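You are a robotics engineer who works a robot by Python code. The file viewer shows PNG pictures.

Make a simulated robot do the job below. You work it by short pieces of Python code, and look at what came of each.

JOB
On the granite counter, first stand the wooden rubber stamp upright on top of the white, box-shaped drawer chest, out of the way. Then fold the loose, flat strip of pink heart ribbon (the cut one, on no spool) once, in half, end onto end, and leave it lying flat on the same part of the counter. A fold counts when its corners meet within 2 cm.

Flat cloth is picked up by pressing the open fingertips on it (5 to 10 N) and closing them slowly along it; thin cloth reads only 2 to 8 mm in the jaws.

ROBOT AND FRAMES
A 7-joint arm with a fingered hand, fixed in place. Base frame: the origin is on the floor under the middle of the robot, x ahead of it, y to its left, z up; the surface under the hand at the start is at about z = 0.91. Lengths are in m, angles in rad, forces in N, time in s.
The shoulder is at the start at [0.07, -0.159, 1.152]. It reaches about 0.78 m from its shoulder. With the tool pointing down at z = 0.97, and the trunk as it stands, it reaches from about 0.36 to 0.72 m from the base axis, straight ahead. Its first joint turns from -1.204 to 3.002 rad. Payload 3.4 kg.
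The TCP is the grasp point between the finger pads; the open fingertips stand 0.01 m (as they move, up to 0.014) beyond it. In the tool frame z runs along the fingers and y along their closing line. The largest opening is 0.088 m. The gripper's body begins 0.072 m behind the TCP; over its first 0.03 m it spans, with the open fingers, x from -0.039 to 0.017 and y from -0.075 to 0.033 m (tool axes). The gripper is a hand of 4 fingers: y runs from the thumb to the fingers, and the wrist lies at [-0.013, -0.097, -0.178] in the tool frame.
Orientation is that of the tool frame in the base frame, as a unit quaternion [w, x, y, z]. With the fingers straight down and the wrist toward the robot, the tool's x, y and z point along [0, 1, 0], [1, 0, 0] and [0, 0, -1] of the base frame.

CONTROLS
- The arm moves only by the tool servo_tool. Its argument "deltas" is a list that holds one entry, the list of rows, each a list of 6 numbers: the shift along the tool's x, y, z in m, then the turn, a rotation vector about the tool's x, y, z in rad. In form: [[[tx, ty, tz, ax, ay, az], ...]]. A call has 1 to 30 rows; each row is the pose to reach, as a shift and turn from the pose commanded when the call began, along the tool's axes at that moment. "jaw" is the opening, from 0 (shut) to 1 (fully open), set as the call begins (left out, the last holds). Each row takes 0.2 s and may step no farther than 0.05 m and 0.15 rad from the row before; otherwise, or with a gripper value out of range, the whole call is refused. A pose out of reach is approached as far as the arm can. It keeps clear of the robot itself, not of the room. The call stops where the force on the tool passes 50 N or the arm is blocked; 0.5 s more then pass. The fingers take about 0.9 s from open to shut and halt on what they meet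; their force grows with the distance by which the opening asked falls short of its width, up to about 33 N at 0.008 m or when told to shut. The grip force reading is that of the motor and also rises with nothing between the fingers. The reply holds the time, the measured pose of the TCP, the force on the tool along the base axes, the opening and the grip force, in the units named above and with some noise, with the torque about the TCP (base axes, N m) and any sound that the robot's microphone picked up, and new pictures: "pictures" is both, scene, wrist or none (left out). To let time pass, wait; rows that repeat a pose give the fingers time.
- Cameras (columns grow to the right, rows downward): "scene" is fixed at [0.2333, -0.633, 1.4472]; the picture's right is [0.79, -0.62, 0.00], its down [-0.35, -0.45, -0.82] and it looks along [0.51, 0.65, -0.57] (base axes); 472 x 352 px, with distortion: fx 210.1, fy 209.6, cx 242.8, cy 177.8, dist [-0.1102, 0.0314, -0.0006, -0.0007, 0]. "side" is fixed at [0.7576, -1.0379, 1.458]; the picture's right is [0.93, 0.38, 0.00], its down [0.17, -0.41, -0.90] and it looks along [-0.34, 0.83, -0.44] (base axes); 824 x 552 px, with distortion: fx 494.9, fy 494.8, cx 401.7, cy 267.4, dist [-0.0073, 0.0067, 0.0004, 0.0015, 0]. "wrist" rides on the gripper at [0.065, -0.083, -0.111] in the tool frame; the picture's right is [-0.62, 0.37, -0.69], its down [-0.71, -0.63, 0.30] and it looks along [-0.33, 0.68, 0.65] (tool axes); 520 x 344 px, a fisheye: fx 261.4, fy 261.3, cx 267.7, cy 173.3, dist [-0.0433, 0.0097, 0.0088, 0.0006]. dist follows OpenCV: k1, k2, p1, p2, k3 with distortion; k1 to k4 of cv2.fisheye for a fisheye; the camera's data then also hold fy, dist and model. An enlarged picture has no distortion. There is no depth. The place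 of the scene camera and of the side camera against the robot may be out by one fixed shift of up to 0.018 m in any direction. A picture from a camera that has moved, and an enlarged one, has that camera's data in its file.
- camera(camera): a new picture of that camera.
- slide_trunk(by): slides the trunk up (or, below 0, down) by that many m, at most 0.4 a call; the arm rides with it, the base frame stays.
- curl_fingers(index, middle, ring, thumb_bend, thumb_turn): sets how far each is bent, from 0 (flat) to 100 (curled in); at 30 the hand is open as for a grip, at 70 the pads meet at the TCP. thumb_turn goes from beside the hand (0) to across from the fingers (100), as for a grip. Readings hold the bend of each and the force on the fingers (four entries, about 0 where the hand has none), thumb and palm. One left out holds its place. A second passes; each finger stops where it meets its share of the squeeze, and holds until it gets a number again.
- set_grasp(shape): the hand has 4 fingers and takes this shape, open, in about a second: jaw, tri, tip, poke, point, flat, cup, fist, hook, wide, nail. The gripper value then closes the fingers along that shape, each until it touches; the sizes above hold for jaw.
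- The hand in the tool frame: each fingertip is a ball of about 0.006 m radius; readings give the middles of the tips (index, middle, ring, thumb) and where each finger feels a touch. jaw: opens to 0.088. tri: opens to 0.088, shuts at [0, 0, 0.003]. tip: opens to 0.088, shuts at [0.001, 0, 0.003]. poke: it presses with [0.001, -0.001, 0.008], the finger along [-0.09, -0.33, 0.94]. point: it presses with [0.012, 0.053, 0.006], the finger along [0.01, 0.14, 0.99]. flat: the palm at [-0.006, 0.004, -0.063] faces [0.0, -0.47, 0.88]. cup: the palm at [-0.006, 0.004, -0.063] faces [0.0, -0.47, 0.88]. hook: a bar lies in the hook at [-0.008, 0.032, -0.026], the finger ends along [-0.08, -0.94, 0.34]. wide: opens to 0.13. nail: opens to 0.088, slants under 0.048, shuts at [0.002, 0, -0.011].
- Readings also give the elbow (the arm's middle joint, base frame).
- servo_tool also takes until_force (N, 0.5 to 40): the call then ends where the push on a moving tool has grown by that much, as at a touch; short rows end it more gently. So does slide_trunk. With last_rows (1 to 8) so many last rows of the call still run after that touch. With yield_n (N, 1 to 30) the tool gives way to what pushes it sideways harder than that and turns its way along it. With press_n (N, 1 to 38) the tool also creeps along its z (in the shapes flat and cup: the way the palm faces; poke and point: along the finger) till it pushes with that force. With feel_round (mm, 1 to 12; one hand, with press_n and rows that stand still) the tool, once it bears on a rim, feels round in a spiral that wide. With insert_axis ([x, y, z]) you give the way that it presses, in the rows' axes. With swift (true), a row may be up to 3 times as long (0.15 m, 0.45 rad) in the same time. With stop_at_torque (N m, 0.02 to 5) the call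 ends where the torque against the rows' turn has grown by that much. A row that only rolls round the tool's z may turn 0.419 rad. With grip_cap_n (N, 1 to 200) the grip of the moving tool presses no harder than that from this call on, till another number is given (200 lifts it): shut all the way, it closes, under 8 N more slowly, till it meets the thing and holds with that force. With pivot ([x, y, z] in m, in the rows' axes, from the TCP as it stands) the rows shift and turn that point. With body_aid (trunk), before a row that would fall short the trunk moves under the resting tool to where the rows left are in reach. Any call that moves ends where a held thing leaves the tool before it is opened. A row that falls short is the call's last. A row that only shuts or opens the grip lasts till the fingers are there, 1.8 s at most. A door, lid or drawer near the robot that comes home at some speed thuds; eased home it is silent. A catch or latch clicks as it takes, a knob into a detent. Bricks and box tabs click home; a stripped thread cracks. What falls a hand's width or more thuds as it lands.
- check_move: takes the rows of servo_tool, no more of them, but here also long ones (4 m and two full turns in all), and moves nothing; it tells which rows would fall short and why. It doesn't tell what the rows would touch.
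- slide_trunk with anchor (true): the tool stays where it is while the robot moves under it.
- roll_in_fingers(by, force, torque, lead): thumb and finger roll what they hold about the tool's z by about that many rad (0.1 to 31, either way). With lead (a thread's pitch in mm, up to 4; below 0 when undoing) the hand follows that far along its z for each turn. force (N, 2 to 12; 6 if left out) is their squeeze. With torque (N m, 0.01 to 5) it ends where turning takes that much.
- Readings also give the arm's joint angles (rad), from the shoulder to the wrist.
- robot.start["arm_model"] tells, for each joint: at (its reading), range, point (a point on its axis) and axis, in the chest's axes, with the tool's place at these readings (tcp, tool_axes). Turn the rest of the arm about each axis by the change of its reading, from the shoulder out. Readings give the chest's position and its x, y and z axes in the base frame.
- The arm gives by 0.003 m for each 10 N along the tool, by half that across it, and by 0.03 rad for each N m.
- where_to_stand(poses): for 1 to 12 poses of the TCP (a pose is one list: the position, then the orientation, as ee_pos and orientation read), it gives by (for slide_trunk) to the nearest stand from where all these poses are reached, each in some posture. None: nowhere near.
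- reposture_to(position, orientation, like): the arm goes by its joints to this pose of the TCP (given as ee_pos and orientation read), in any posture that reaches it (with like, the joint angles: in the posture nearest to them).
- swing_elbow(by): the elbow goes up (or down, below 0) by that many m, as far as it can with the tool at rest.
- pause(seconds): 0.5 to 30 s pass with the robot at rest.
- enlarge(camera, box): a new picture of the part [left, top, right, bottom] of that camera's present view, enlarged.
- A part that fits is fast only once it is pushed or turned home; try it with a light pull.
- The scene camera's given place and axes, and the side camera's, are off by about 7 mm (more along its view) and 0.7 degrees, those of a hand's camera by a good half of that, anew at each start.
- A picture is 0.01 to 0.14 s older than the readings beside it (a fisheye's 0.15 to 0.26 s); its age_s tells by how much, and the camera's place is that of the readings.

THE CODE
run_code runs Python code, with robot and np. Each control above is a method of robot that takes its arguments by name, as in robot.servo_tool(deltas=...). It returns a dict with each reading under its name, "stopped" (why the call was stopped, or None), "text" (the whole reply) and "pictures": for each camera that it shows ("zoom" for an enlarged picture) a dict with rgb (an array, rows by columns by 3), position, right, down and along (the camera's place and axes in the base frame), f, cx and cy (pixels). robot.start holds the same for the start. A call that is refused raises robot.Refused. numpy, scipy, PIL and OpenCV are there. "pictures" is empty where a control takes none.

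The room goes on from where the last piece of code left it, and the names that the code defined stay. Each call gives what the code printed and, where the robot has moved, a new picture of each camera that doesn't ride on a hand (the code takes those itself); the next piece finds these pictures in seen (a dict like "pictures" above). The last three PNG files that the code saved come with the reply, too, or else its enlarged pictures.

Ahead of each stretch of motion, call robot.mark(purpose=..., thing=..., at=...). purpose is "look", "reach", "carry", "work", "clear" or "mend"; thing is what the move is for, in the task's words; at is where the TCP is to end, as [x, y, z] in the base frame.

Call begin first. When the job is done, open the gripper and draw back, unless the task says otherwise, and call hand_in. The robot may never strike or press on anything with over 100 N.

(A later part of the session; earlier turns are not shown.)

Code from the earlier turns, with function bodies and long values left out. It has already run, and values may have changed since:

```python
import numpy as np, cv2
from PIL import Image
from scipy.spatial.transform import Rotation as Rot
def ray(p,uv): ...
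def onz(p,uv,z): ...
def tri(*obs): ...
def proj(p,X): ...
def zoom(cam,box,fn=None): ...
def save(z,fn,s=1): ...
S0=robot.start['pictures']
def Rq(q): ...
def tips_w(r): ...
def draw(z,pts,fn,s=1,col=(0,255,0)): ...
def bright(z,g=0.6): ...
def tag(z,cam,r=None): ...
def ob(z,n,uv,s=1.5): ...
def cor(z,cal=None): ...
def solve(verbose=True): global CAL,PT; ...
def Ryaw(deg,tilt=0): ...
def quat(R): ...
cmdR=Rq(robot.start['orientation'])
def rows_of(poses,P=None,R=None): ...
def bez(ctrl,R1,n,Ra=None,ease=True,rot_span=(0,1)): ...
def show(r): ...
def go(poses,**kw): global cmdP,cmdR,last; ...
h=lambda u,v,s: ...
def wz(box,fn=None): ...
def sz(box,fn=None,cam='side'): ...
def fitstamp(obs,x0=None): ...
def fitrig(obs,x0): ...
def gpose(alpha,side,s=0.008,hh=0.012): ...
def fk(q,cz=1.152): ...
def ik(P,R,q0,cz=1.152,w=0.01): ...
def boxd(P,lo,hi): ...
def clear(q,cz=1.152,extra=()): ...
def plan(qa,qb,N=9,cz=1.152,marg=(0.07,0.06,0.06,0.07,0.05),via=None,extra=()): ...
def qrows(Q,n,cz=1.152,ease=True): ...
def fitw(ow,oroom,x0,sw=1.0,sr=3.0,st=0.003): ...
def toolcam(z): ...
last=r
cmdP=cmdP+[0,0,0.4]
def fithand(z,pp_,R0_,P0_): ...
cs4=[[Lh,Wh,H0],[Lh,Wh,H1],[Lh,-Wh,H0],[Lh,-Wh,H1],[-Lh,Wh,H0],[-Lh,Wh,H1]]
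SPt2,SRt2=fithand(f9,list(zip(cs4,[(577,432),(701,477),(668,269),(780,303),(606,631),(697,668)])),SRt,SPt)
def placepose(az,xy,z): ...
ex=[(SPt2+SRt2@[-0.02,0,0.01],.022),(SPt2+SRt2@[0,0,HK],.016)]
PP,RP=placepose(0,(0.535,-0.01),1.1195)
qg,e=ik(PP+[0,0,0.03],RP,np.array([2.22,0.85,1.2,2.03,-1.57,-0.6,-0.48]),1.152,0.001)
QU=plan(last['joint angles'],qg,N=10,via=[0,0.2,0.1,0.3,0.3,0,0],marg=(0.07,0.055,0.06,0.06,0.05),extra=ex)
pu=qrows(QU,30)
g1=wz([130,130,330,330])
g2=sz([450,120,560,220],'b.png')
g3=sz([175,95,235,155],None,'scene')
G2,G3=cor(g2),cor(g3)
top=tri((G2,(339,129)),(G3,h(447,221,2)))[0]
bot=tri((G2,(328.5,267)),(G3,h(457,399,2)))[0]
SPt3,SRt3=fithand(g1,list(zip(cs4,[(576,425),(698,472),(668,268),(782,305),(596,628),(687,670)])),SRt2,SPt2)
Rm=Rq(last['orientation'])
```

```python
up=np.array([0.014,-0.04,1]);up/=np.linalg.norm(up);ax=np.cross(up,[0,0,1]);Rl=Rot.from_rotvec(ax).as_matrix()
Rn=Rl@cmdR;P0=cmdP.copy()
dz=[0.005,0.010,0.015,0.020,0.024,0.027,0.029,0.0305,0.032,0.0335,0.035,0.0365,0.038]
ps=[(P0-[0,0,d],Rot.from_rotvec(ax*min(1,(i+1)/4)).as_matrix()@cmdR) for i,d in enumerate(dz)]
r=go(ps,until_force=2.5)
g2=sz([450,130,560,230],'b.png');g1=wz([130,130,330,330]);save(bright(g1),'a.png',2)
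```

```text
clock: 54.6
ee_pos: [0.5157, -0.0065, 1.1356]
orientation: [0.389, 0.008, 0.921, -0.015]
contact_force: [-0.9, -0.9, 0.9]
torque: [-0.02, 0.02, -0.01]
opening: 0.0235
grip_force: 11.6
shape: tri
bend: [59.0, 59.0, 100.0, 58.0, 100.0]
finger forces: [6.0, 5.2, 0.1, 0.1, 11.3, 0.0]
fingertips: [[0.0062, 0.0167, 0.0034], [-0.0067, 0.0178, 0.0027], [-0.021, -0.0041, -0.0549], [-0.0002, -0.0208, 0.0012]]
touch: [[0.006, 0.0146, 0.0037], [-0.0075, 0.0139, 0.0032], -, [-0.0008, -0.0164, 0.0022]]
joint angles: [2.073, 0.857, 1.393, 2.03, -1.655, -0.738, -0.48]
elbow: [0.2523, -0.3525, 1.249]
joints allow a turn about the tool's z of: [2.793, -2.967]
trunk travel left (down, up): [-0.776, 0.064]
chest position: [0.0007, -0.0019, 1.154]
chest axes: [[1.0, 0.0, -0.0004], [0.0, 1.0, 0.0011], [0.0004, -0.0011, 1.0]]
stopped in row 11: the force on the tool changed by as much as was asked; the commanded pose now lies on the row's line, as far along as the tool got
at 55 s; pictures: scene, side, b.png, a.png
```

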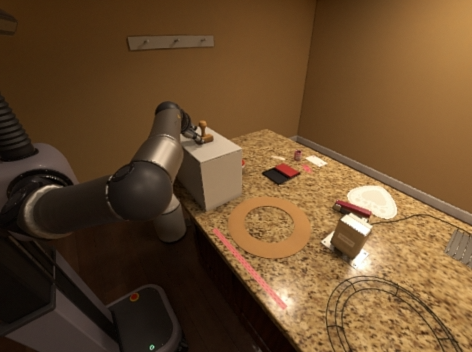

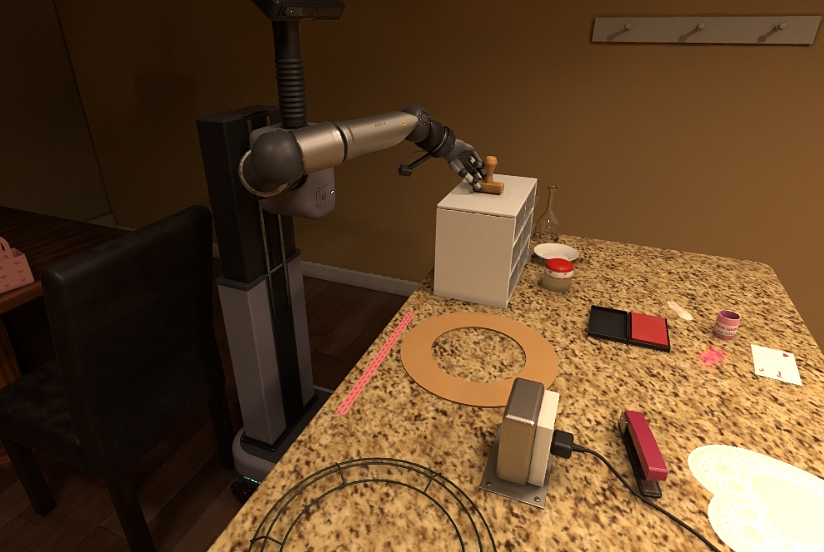

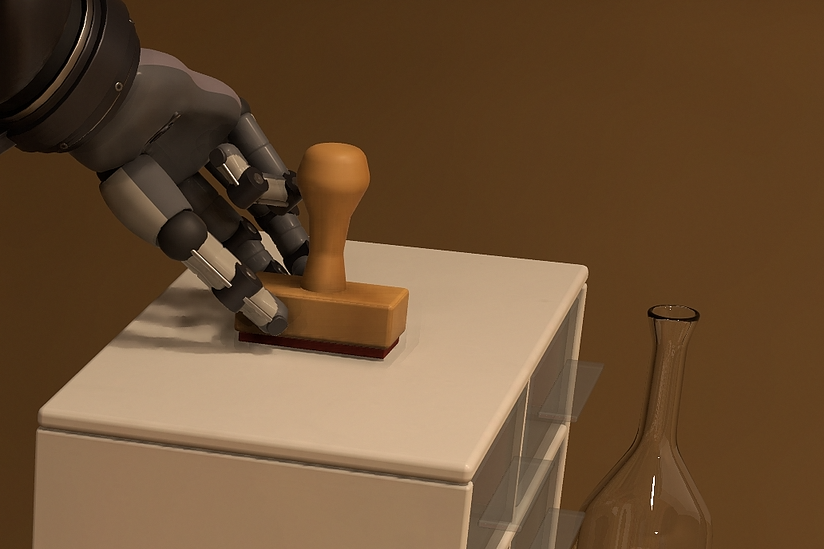

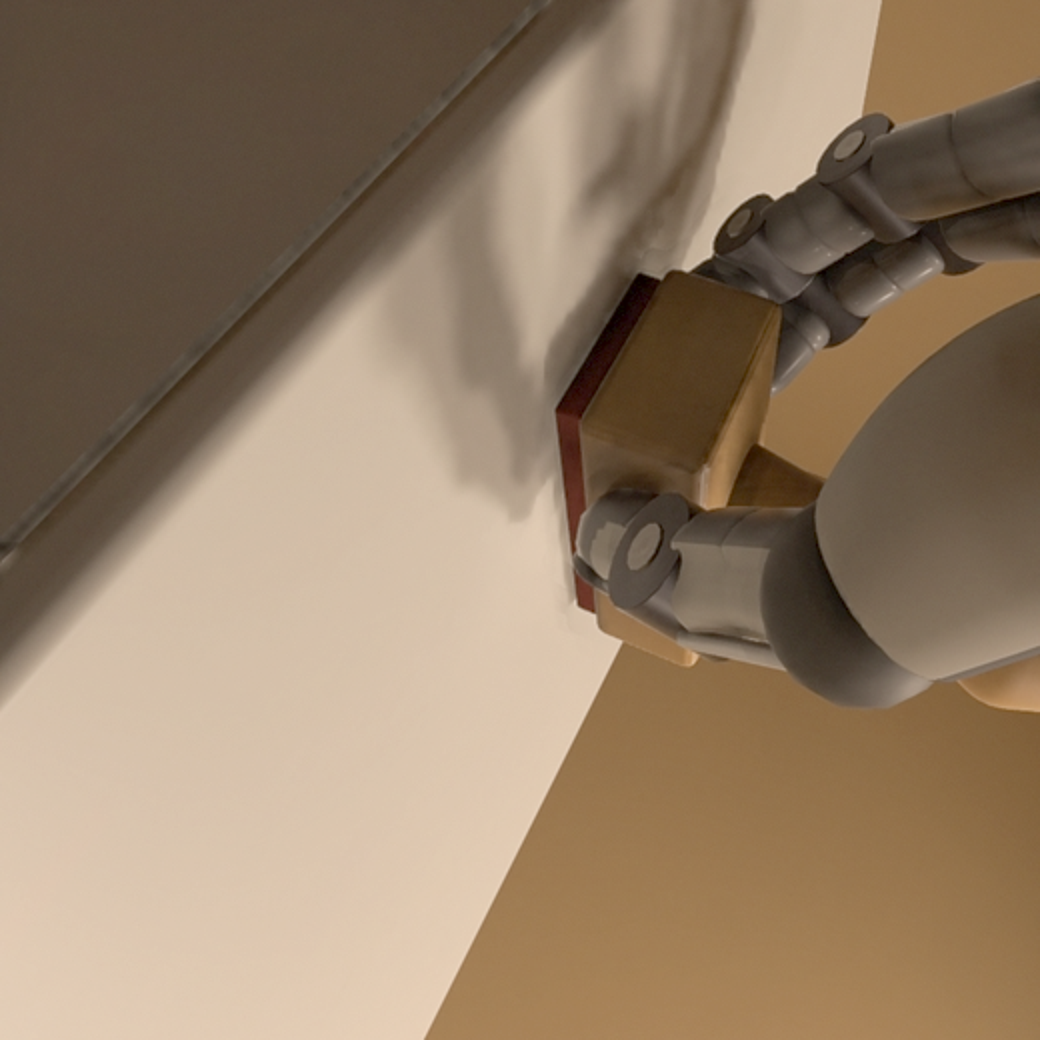

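```python
cmdR=Rn.copy()
P0=cmdP.copy();Pb=P0+[-0.06,0,0.05]
robot.mark(purpose='clear',thing='wooden rubber stamp',at=Pb.tolist())
r=go([(P0,cmdR)]*3+bez([P0,P0+[-0.025,0,0.014],Pb],cmdR,6),jaw=0.65)
g2=sz([450,130,560,230],'b.png');g3=sz([175,95,235,155],None,'scene');save(g3,'c.png',2)
```

```text
clock: 58.0
ee_pos: [0.4571, -0.0075, 1.1845]
orientation: [0.389, 0.008, 0.921, -0.015]
contact_force: [0.2, -0.3, 0.1]
torque: [0.01, 0.03, -0.01]
opening: 0.0559
grip_force: 0.0
shape: tri
bend: [44.0, 44.0, 95.0, 45.0, 99.0]
finger forces: [0.0, 0.1, 0.0, 0.0, 0.0, 0.1]
fingertips: [[0.007, 0.0351, 0.0038], [-0.0064, 0.0353, 0.0038], [-0.021, -0.0061, -0.0468], [-0.0001, -0.0344, 0.0018]]
joint angles: [2.232, 0.918, 1.459, 2.164, -1.536, -0.859, -0.403]
elbow: [0.2227, -0.3632, 1.2693]
joints allow a turn about the tool's z of: [2.793, -2.967]
trunk travel left (down, up): [-0.776, 0.064]
chest position: [0.0007, -0.002, 1.1541]
chest axes: [[1.0, 0.0, -0.0004], [0.0, 1.0, 0.0012], [0.0004, -0.0012, 1.0]]
at 58 s; pictures: scene, side, b.png, c.png
```

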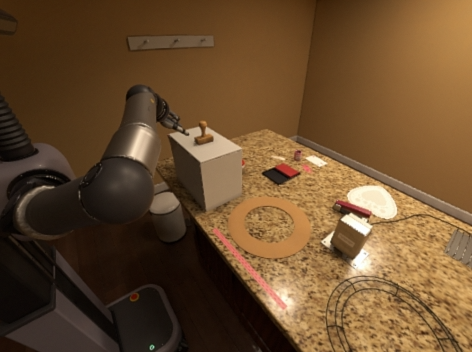

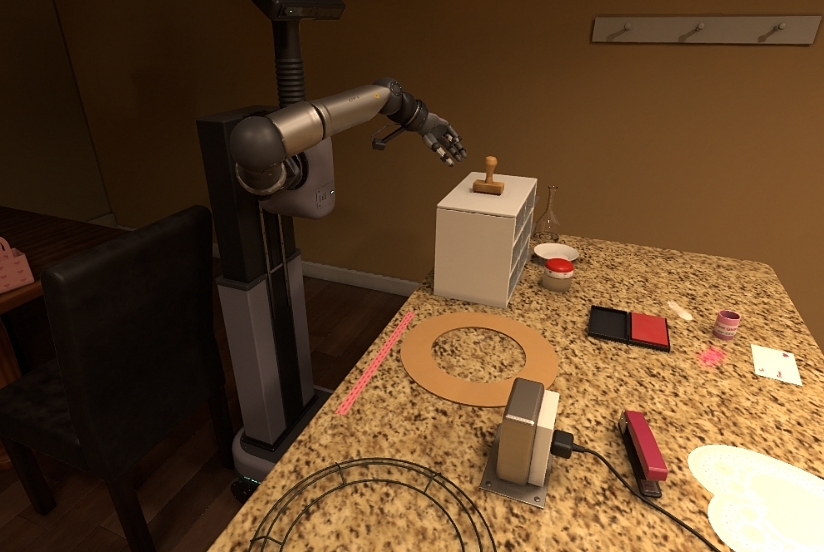

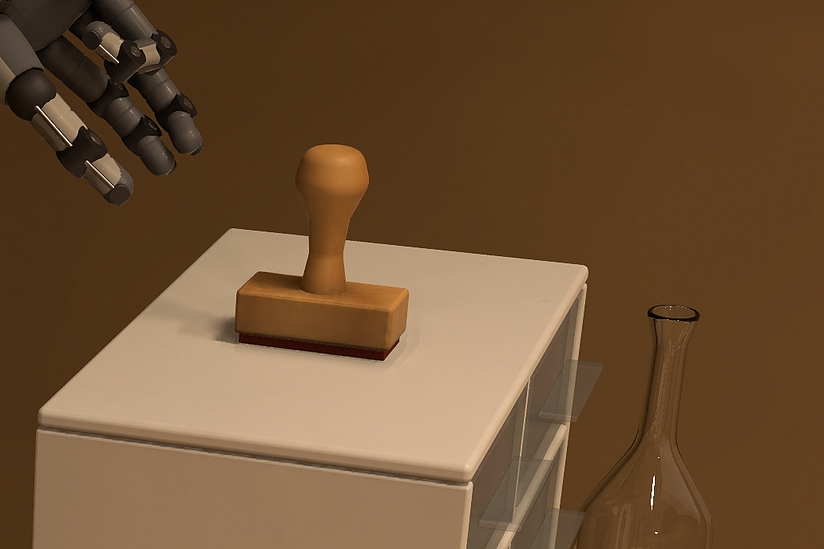

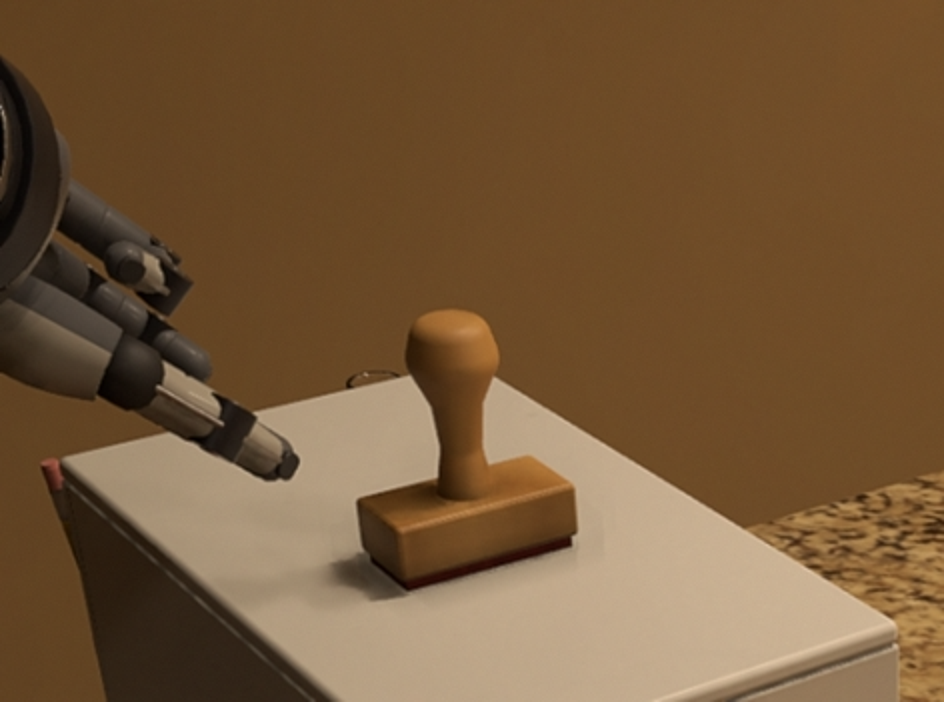

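```python
def topview(z,x0=0.39,x1=0.49,y0=-0.56,y1=-0.18,res=0.0004,zz=0.9105):
    ys=np.arange(y0,y1,res);xs=np.arange(x0,x1,res);Y,X=np.meshgrid(ys,xs)
    P=np.stack([X.ravel(),Y.ravel(),np.full(X.size,zz)],1);c=cor(z);uv=proj(c,P).reshape(X.shape+(2,)).astype(np.float32)
    im=cv2.remap(z['rgb'],uv[...,0],uv[...,1],cv2.INTER_CUBIC)
    front=((P-c['position'])@c['along']>0.02).reshape(X.shape);im[~front]=0
    im=np.ascontiguousarray(im)
    for y in np.arange(np.ceil(y0/0.02)*0.02,y1,0.02):
        u=int((y-y0)/res);cv2.line(im,(u,0),(u,8),(0,255,255),1);cv2.putText(im,'%d'%round(y*100),(u-14,22),0,0.4,(0,255,255),1)
    for x in np.arange(np.ceil(x0/0.02)*0.02,x1,0.02):
        v=int((x-x0)/res);cv2.line(im,(0,v),(8,v),(0,255,255),1);cv2.putText(im,'%d'%round(x*100),(10,v+4),0,0.4,(0,255,255),1)
    return im
def pinkmask(im):
    f=im.astype(float)+1;return (f[...,0]/f[...,1]>1.55)&(f[...,2]/f[...,1]>0.78)&(f[...,0]>110)
def ribfit(im,x0=0.39,y0=-0.56,res=0.0004):
    m=cv2.morphologyEx(pinkmask(im).astype(np.uint8),cv2.MORPH_CLOSE,np.ones((7,7)));n,l,st,_=cv2.connectedComponentsWithStats(m);k=1+st[1:,4].argmax()
    v,u=np.nonzero(l==k);P=np.stack([x0+v*res,y0+u*res],1);c=P.mean(0);d=np.linalg.svd(P-c,full_matrices=False)[2][0];d*=np.sign(d[1]);t=(P-c)@d
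    a,b=np.percentile(t,[0.1,99.9]);print('ends',c+a*d,c+b*d,'mid',c+(a+b)/2*d,'len',round(b-a,4),'az',np.degrees(np.arctan2(d[1],d[0])).round(2))
h1=sz([325,300,425,420]);h2=sz([205,220,295,315],None,'scene')
t1,t2=topview(h1),topview(h2);ribfit(t1);ribfit(t2)
Image.fromarray(np.vstack([t1,t2])).save('a.png')
now=robot.camera(camera='side')['pictures']['side']
d=np.abs(cv2.GaussianBlur(now['rgb'],(5,5),0).astype(float)-cv2.GaussianBlur(S0['side']['rgb'],(5,5),0)).max(2)
Image.fromarray(np.clip(d*4,0,255).astype(np.uint8)).save('b.png')
MX=np.array([0.4394,-0.3686])
for nm,ps in {'pinch':[([*MX,0.918],Ryaw(91))],'top':[([0.436,-0.22,1.095],Ryaw(91))],'lay0':[([0.44,-0.394,0.92],Ryaw(91))],'lay20':[([0.44,-0.394,0.925],Ryaw(91,20))],'lay35':[([0.44,-0.394,0.925],Ryaw(91,35))]}.items():
    q,e=ik(np.array(ps[0][0]),ps[0][1],np.array([1.8,1.1,0.8,1.0,-1,-0.8,-1.0]),1.152,0.001)
    print(nm,robot.where_to_stand(poses=[list(map(float,p))+quat(R) for p,R in ps])['text'],q.round(2),round(e,4),ps[0][1][:,2].round(2))
```

```text
ends [ 0.4424 -0.5287] [ 0.4365 -0.209 ] mid [ 0.4395 -0.3689] len 0.3198 az 91.05
ends [ 0.442  -0.5268] [ 0.4366 -0.2077] mid [ 0.4393 -0.3672] len 0.3192 az 90.97
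pinch by: 0.0 [ 1.88  1.28  0.97  1.28 -0.74 -1.4  -1.79] 0.0 [ 0.  0. -1.]
top by: 0.0 [ 2.24  1.2   1.11  1.66 -0.73 -1.46 -1.15] 0.0 [ 0.  0. -1.]
lay0 by: 0.0 [ 1.85  1.26  0.97  1.16 -0.72 -1.47 -1.87] 0.0 [ 0.  0. -1.]
lay20 by: -0.1 [ 1.55  1.14  1.15  0.76 -0.37 -1.75 -2.08] 0.0 [ 0.    0.34 -0.94]
lay35 by: None [ 1.37  0.99  1.07  0.41 -0.   -2.01 -2.19] 0.0417 [ 0.    0.57 -0.82]
at 58 s; pictures: scene, side, a.png, b.png
```

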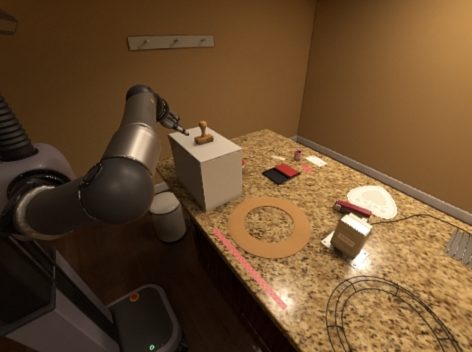

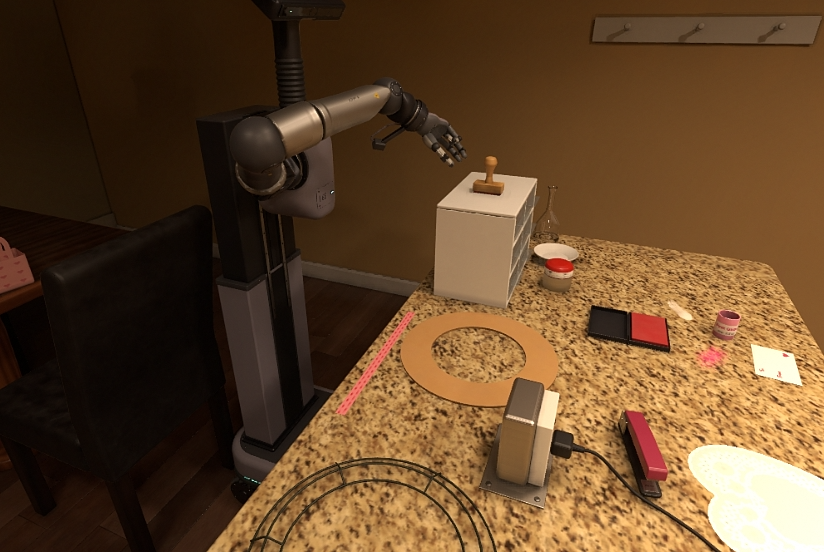

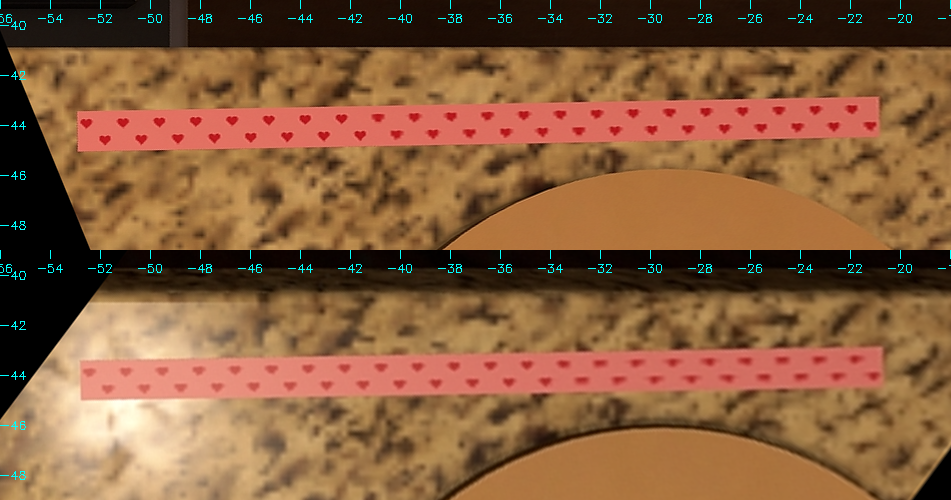

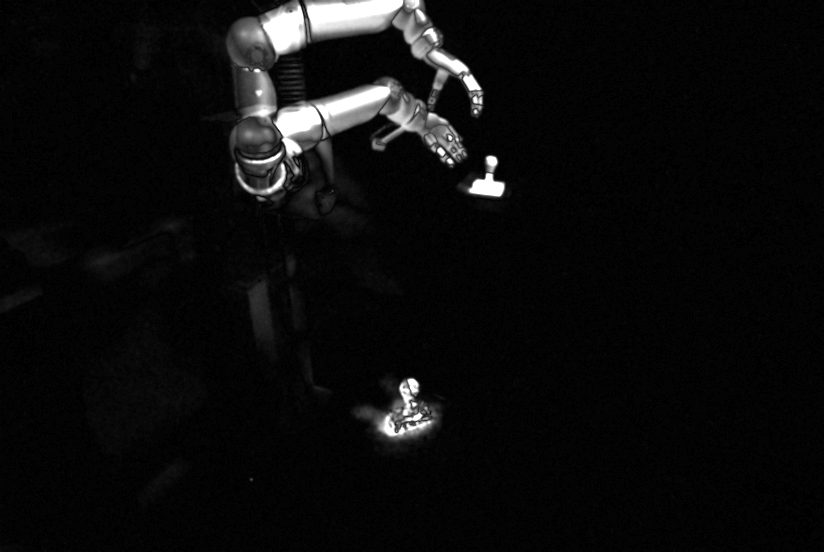

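```python
MX=np.array([0.4394,-0.3682]);RR=Ryaw(91)
pr=bez([cmdP,[0.425,-0.17,1.21],[MX[0],MX[1],1.16],[MX[0],MX[1],0.945]],RR,19)
chk=robot.check_move(deltas=[rows_of(pr+[(np.array([*MX,0.916]),RR)])])['text'];print(chk)
q=np.array(last['joint angles']);mn=[]
for p,R in pr:
    q,e=ik(p,R,q,1.152,0.01);mn.append(clear(q))
print(np.min(mn,0))
if chk.startswith('every row'):
    robot.mark(purpose='reach',thing='pink heart ribbon',at=[*MX.tolist(),0.919])
    r=robot.set_grasp(shape='tip');print(r['fingertips'])
    r=go(pr,jaw=0.55)
    k1=wz([110,130,330,344]);save(bright(k1),'a.png',2)
    kw=tag(robot.camera(camera='wrist')['pictures']['wrist'],'wrist',last)
    k2=sz([330,310,430,400]);draw(cor(k2),tips_w(r),'b.png')
    Image.fromarray(np.vstack([topview(k1),topview(kw)])).save('c.png')
```

```text
every row is in reach
fingertips at the last pose, as now bent (base frame): [[0.432, -0.334, 0.913], [0.446, -0.334, 0.912], [0.461, -0.375, 0.963], [0.44, -0.404, 0.914]]
[0.01   0.0459 0.2846 0.1381 0.1699]
[[0.0006, 0.0491, 0.0015], [-0.0081, -0.0028, -0.0358], [-0.021, -0.0061, -0.0468], [0.0002, -0.05, 0.001]]
clock: 63.4
ee_pos: [0.4373, -0.3696, 0.9474]
orientation: [0.0, -0.009, 1.0, -0.001]
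contact_force: [-0.7, -0.3, 0.6]
torque: [0.0, -0.01, 0.0]
opening: 0.0471
grip_force: 0.0
shape: tip
bend: [48.0, 93.0, 95.0, 49.0, 100.0]
finger forces: [0.0, 0.0, 0.0, 0.0, 0.1, 0.1]
fingertips: [[-0.0005, 0.03, 0.0033], [-0.0071, -0.0024, -0.0391], [-0.0215, -0.0054, -0.0464], [-0.0004, -0.0306, 0.0033]]
joint angles: [1.847, 1.328, 1.14, 1.309, -0.822, -1.492, -1.7]
elbow: [0.1623, -0.4262, 1.1645]
joints allow a turn about the tool's z of: [4.189, -1.571]
trunk travel left (down, up): [-0.776, 0.064]
chest position: [-0.0003, -0.0017, 1.1494]
chest axes: [[1.0, 0.0, -0.0005], [0.0, 1.0, 0.0019], [0.0005, -0.0019, 1.0]]
at 63 s; pictures: scene, side, a.png, b.png, c.png
```

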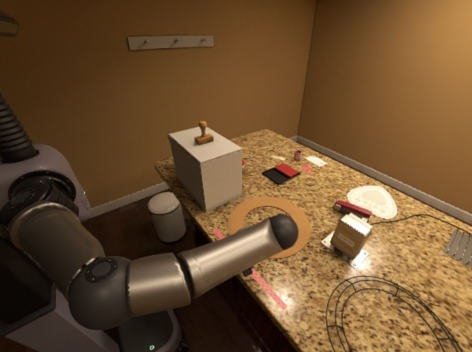

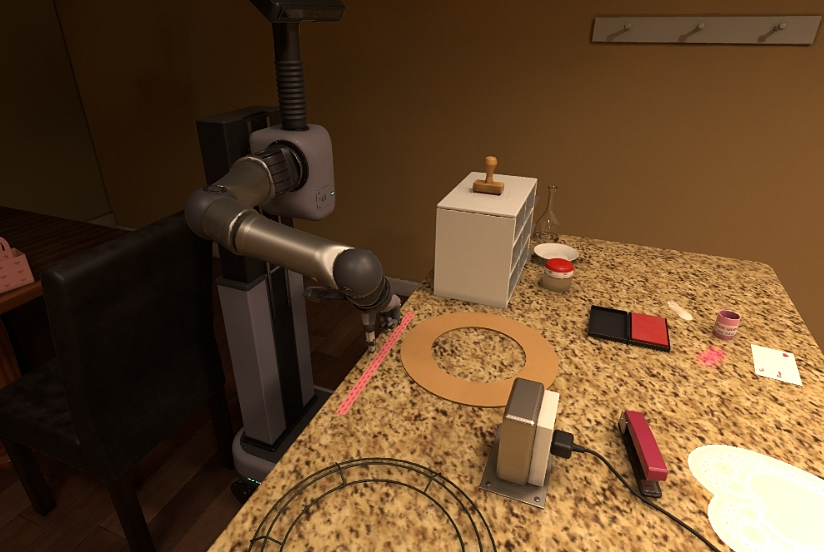

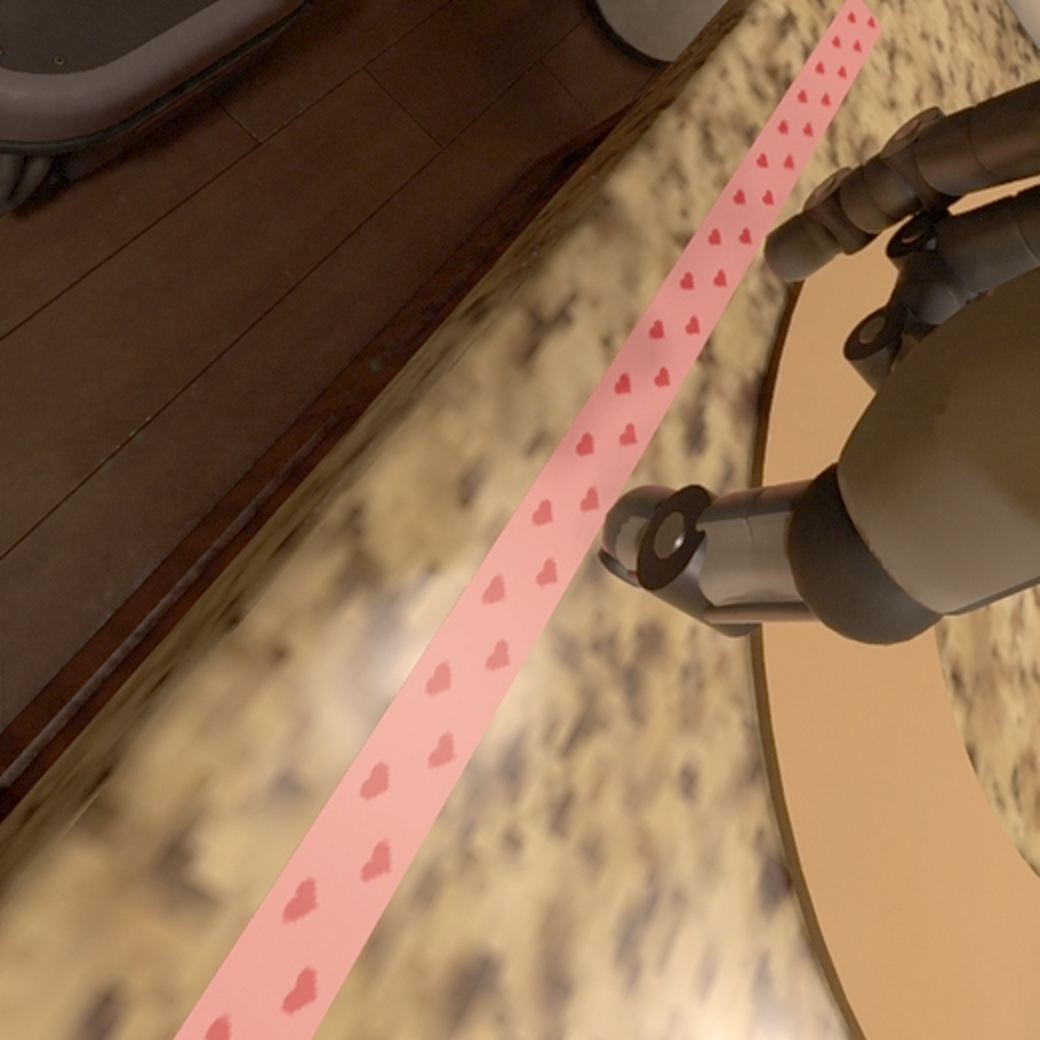

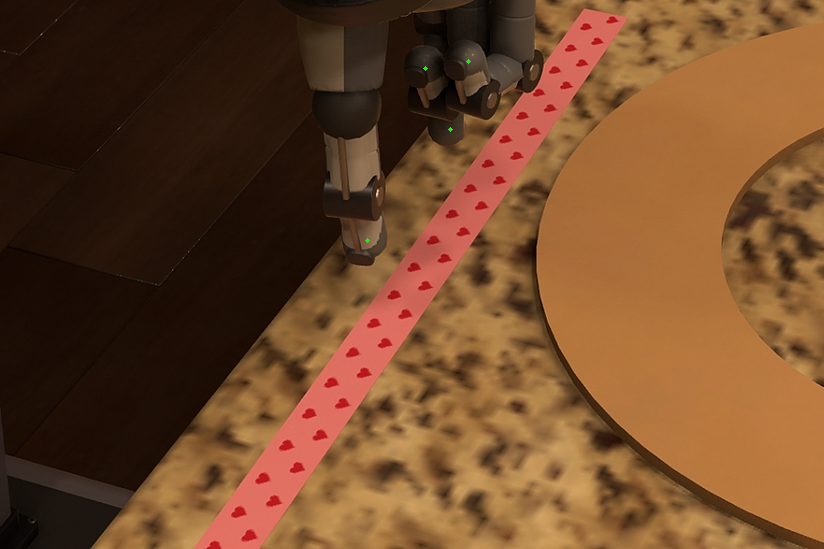

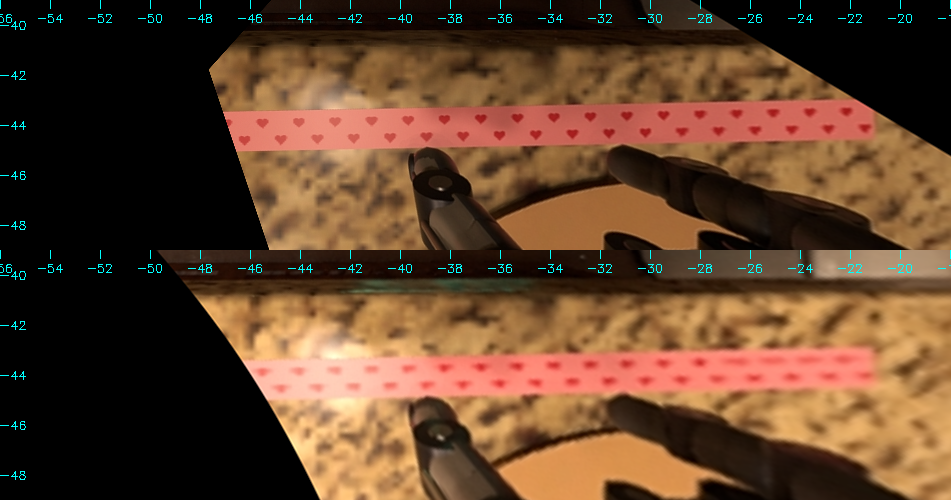

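```python
def wcam(z,r=None):
    r=r or last;F=toolcam(z);R=Rq(r['orientation']);y=dict(F);y['position']=np.array(r['ee_pos'])+R@F['position']
    for k in('right','down','along'):y[k]=R@F[k]
    return y
K1=wcam(k1)
# hearts: inner row nr 12, 11 ; outer row nr 12, 11
hp=[onz(K1,h(*uv,2),0.911) for uv in[(543,513),(494,589),(590,499),(546,573),(585,445),(624,384)]];print(np.array(hp))
ed=[onz(K1,h(*uv,2),0.911) for uv in[(175,1040),(314,1040),(851,2),(882,24)]];print(np.array(ed))
mid=(hp[0]+hp[3])/2;tw=tips_w(last);tm=(tw[0]+tw[3])/2;print('mid',mid,'tips mid',tm,tw[[0,3]],'cmd',cmdP)
```

```text
[[ 0.4369 -0.3967  0.911 ]
 [ 0.4369 -0.411   0.911 ]
 [ 0.4433 -0.3893  0.911 ]
 [ 0.4435 -0.404   0.911 ]
 [ 0.4366 -0.3824  0.911 ]
 [ 0.4365 -0.3677  0.911 ]]
[[ 0.4339 -0.4701  0.911 ]
 [ 0.4499 -0.4648  0.911 ]
 [ 0.4307 -0.219   0.911 ]
 [ 0.4438 -0.2122  0.911 ]]
mid [ 0.4402 -0.4003  0.911 ] tips mid [ 0.4378 -0.3699  0.9441] [[ 0.4373 -0.3396  0.944 ]
 [ 0.4383 -0.4002  0.9442]] cmd [ 0.4394 -0.3682  0.945 ]
at 63 s; pictures: none, as the robot has not moved
```

```python
PC=np.array([0.4414,-0.3696])
robot.mark(purpose='reach',thing='pink heart ribbon',at=[0.4398,-0.3712,0.919])
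zs_=[0.940,0.935,0.930,0.926,0.923,0.921,0.9195,0.918,0.9165,0.915,0.9135,0.912]
ps=[(np.r_[cmdP[:2]+(PC-cmdP[:2])*min(1,(i+1)/3),z],RR) for i,z in enumerate(zs_)]
r=go(ps,until_force=4)
k3=wz([150,150,330,330]);save(bright(k3),'a.png',2)
k4=sz([335,320,415,390]);save(k4,'b.png')
```

```text
clock: 65.8
ee_pos: [0.4398, -0.3696, 0.9199]
orientation: [0.0, -0.009, 1.0, -0.001]
contact_force: [0.0, 0.7, 0.8]
torque: [0.0, -0.03, 0.04]
opening: 0.0474
grip_force: 0.1
shape: tip
bend: [48.0, 93.0, 95.0, 48.0, 100.0]
finger forces: [0.1, 0.0, 0.1, 0.0, 0.1, 0.1]
fingertips: [[-0.0005, 0.03, 0.0033], [-0.0071, -0.0024, -0.0391], [-0.0215, -0.0054, -0.0464], [-0.0004, -0.0306, 0.0033]]
joint angles: [1.791, 1.3, 1.11, 1.276, -0.792, -1.435, -1.758]
elbow: [0.1695, -0.4233, 1.1594]
joints allow a turn about the tool's z of: [4.189, -1.571]
trunk travel left (down, up): [-0.773, 0.067]
chest position: [-0.0005, -0.0017, 1.1493]
chest axes: [[1.0, 0.0, -0.0004], [0.0, 1.0, 0.0019], [0.0004, -0.0019, 1.0]]
stopped in row 10: the force on the tool changed by as much as was asked; the commanded pose now lies on the row's line, as far along as the tool got
at 66 s; pictures: scene, side, a.png, b.png
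```

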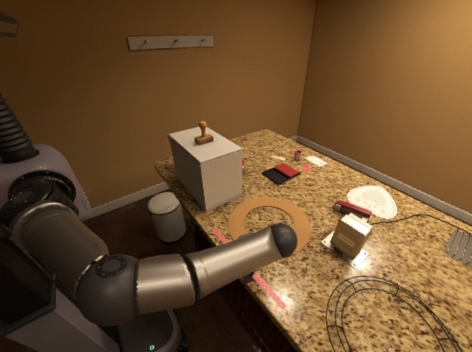

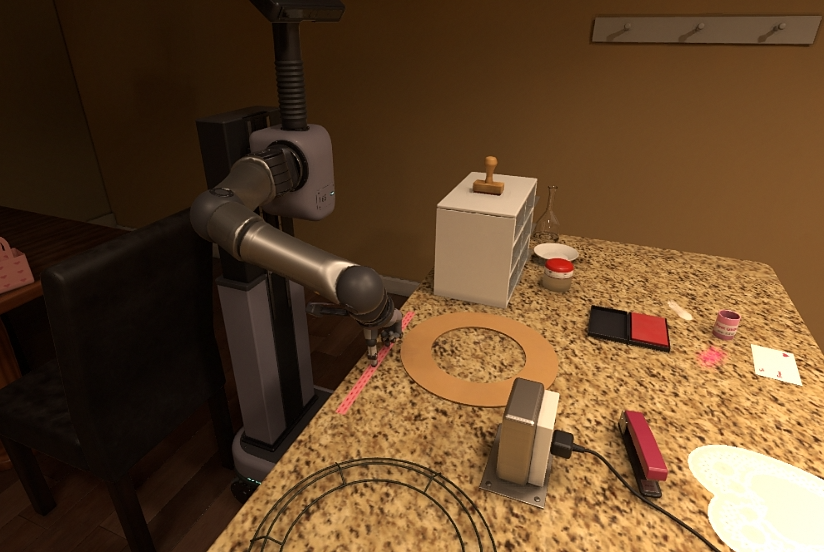

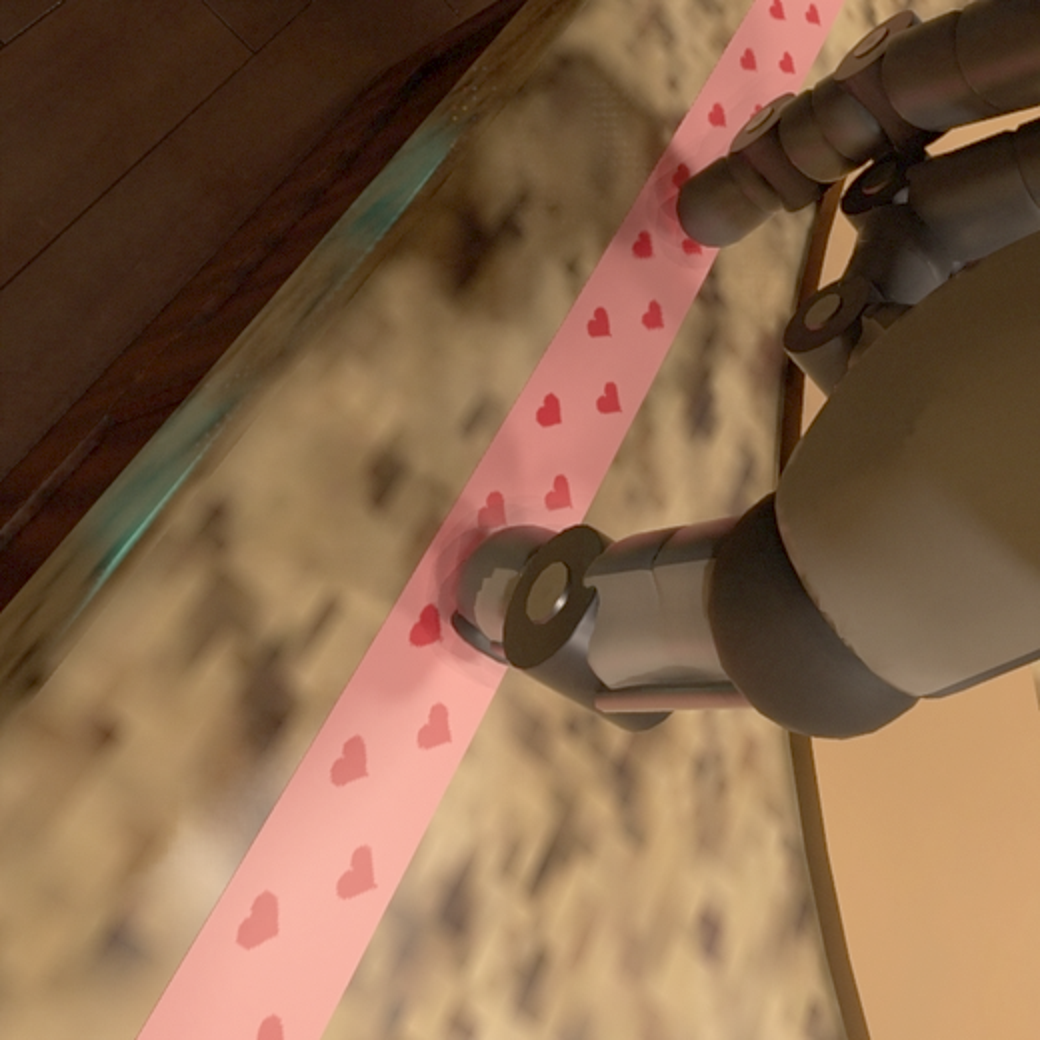

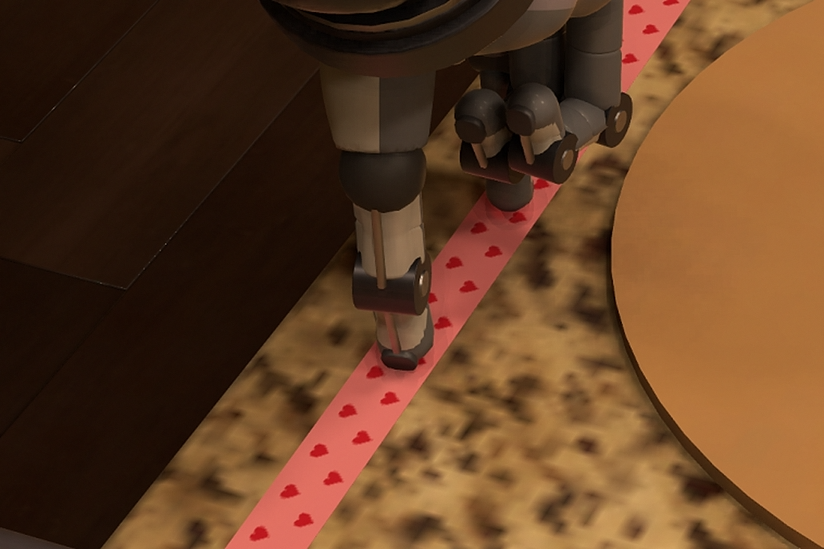

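```python
K3=wcam(k3)
hp=np.array([onz(K3,h(*uv,2),0.9105) for uv in[(642,244),(598,322),(548,411),(491,509),(425,625),(652,316),(609,399),(558,493)]]);print(hp)
tw=tips_w(last);print(tw[[0,3]],(tw[0]+tw[3])/2)
ed=np.array([onz(K3,h(*uv,2),0.9105) for uv in[(135,1040),(323,1040),(755,0),(843,0)]]);print(ed)
```

```text
[[ 0.4355 -0.3506  0.9105]
 [ 0.4359 -0.3652  0.9105]
 [ 0.4362 -0.3799  0.9105]
 [ 0.4363 -0.3942  0.9105]
 [ 0.4366 -0.4089  0.9105]
 [ 0.4426 -0.358   0.9105]
 [ 0.4429 -0.3724  0.9105]
 [ 0.4431 -0.3869  0.9105]]
[[ 0.4398 -0.3396  0.9165]
 [ 0.4408 -0.4002  0.9167]] [ 0.4403 -0.3699  0.9166]
[[ 0.4329 -0.4494  0.9105]
 [ 0.4492 -0.4425  0.9105]
 [ 0.4303 -0.2957  0.9105]
 [ 0.4455 -0.2748  0.9105]]
at 66 s; pictures: none, as the robot has not moved
```

```python
robot.mark(purpose='work',thing='pink heart ribbon',at=[0.4398,-0.3696,0.918])
Z=[0.]*6
def brief(r):print({k:r.get(k) for k in('stopped','clock','ee_pos','contact_force','mean force','opening','grip_force','finger forces','fingertips','touch')})
r=robot.servo_tool(deltas=[[Z]*4],press_n=7);last=r;brief(r)
for j in(0.46,0.37):
    r=robot.servo_tool(deltas=[[Z]*2],press_n=7,jaw=j);last=r;brief(r)
k3=wz([150,150,330,330]);save(bright(k3),'a.png',2)
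k4=sz([335,320,415,390]);save(k4,'b.png')
```

```text
{'stopped': None, 'clock': 66.9, 'ee_pos': [0.4394, -0.3691, 0.9197], 'contact_force': [0.1, -0.9, 7.4], 'mean force': [0.36, -0.15, 4.57], 'opening': 0.0479, 'grip_force': 0.0, 'finger forces': [1.6, 0.1, 0.0, 0.0, 0.9, 0.0], 'fingertips': [[-0.0005, 0.03, 0.0033], [-0.0071, -0.0024, -0.0391], [-0.0215, -0.0054, -0.0464], [0.0002, -0.0312, 0.0007]], 'touch': [[0.0012, 0.034, 0.0096], None, None, [0.0031, -0.0352, 0.0096]]}
{'stopped': None, 'clock': 68.2, 'ee_pos': [0.4402, -0.3694, 0.9191], 'contact_force': [-1.5, -1.8, 5.4], 'mean force': [0.15, -1.07, 5.93], 'opening': 0.0215, 'grip_force': 1.5, 'finger forces': [2.2, 0.1, 0.0, 0.0, 1.2, 0.1], 'fingertips': [[0.001, 0.0109, 0.0018], [-0.0074, -0.0028, -0.0454], [-0.0204, -0.0045, -0.0514], [0.0003, -0.0134, 0.0011]], 'touch': [[0.0035, 0.0116, 0.0088], None, None, [0.004, -0.0156, 0.0087]]}
{'stopped': None, 'clock': 69.8, 'ee_pos': [0.4401, -0.3694, 0.9191], 'contact_force': [0.2, -0.8, 2.0], 'mean force': [0.51, -0.75, 6.75], 'opening': 0.0277, 'grip_force': 0.0, 'finger forces': [0.0, 0.0, 0.0, 0.0, 0.9, 0.1], 'fingertips': [[0.0011, 0.0121, 0.0007], [-0.0068, -0.0031, -0.0412], [-0.0213, -0.0057, -0.0485], [0.0003, -0.0134, 0.0011]], 'touch': [None, None, None, [0.0041, -0.0139, 0.0092]]}
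at 71 s; pictures: scene, side, a.png, b.png
```

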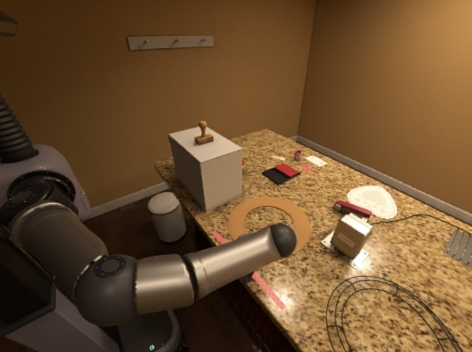

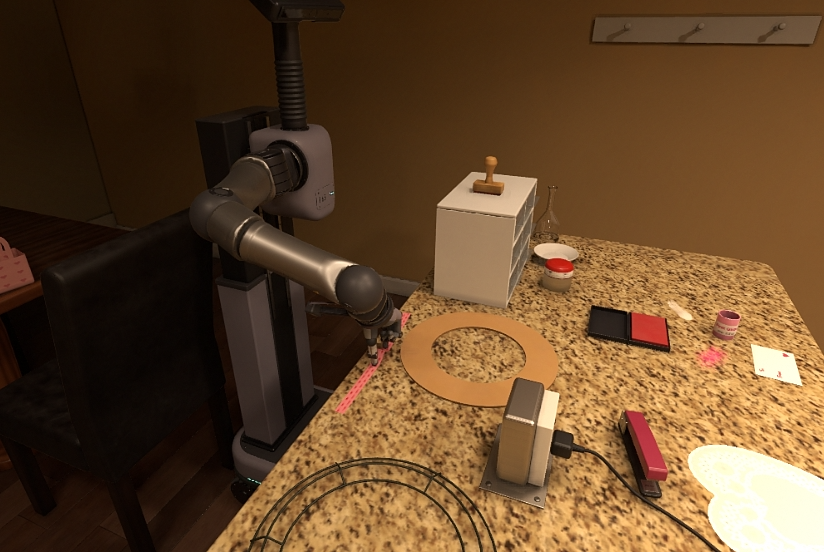

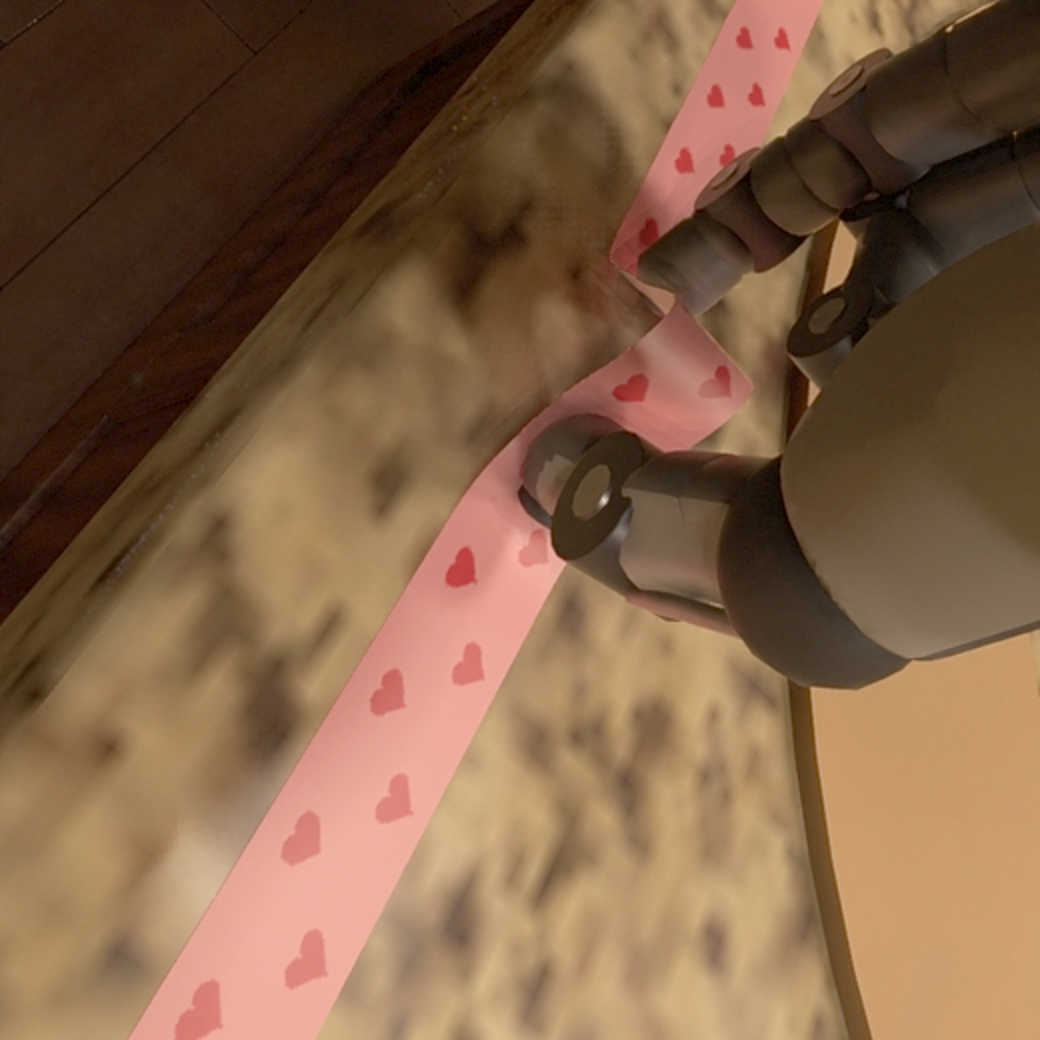

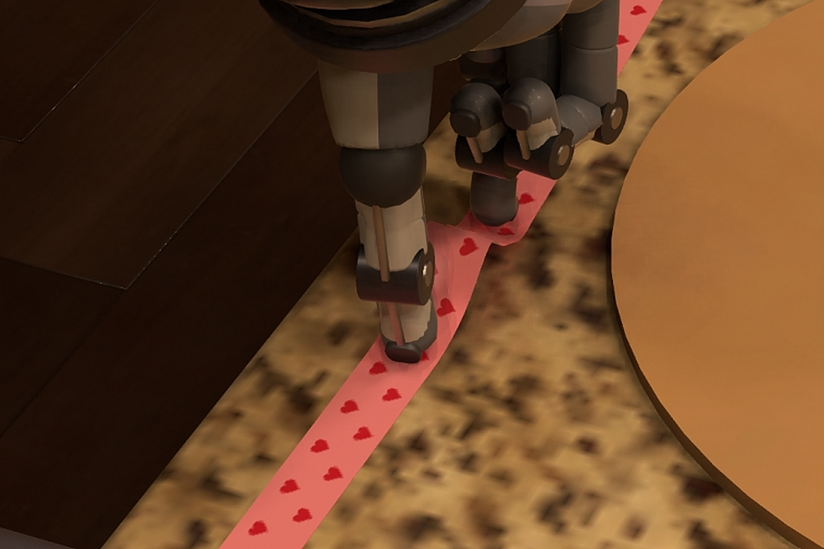

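```python
h1=sz([325,300,425,420]);h2=sz([205,220,295,315],None,'scene')
k1=wz([110,100,350,344]);
Image.fromarray(np.vstack([topview(h1),topview(h2),topview(k1)])).save('a.png')
k5=wz([215,170,305,270]);save(bright(k5),'b.png',2)
```

```text
at 71 s; pictures: a.png, b.png
```

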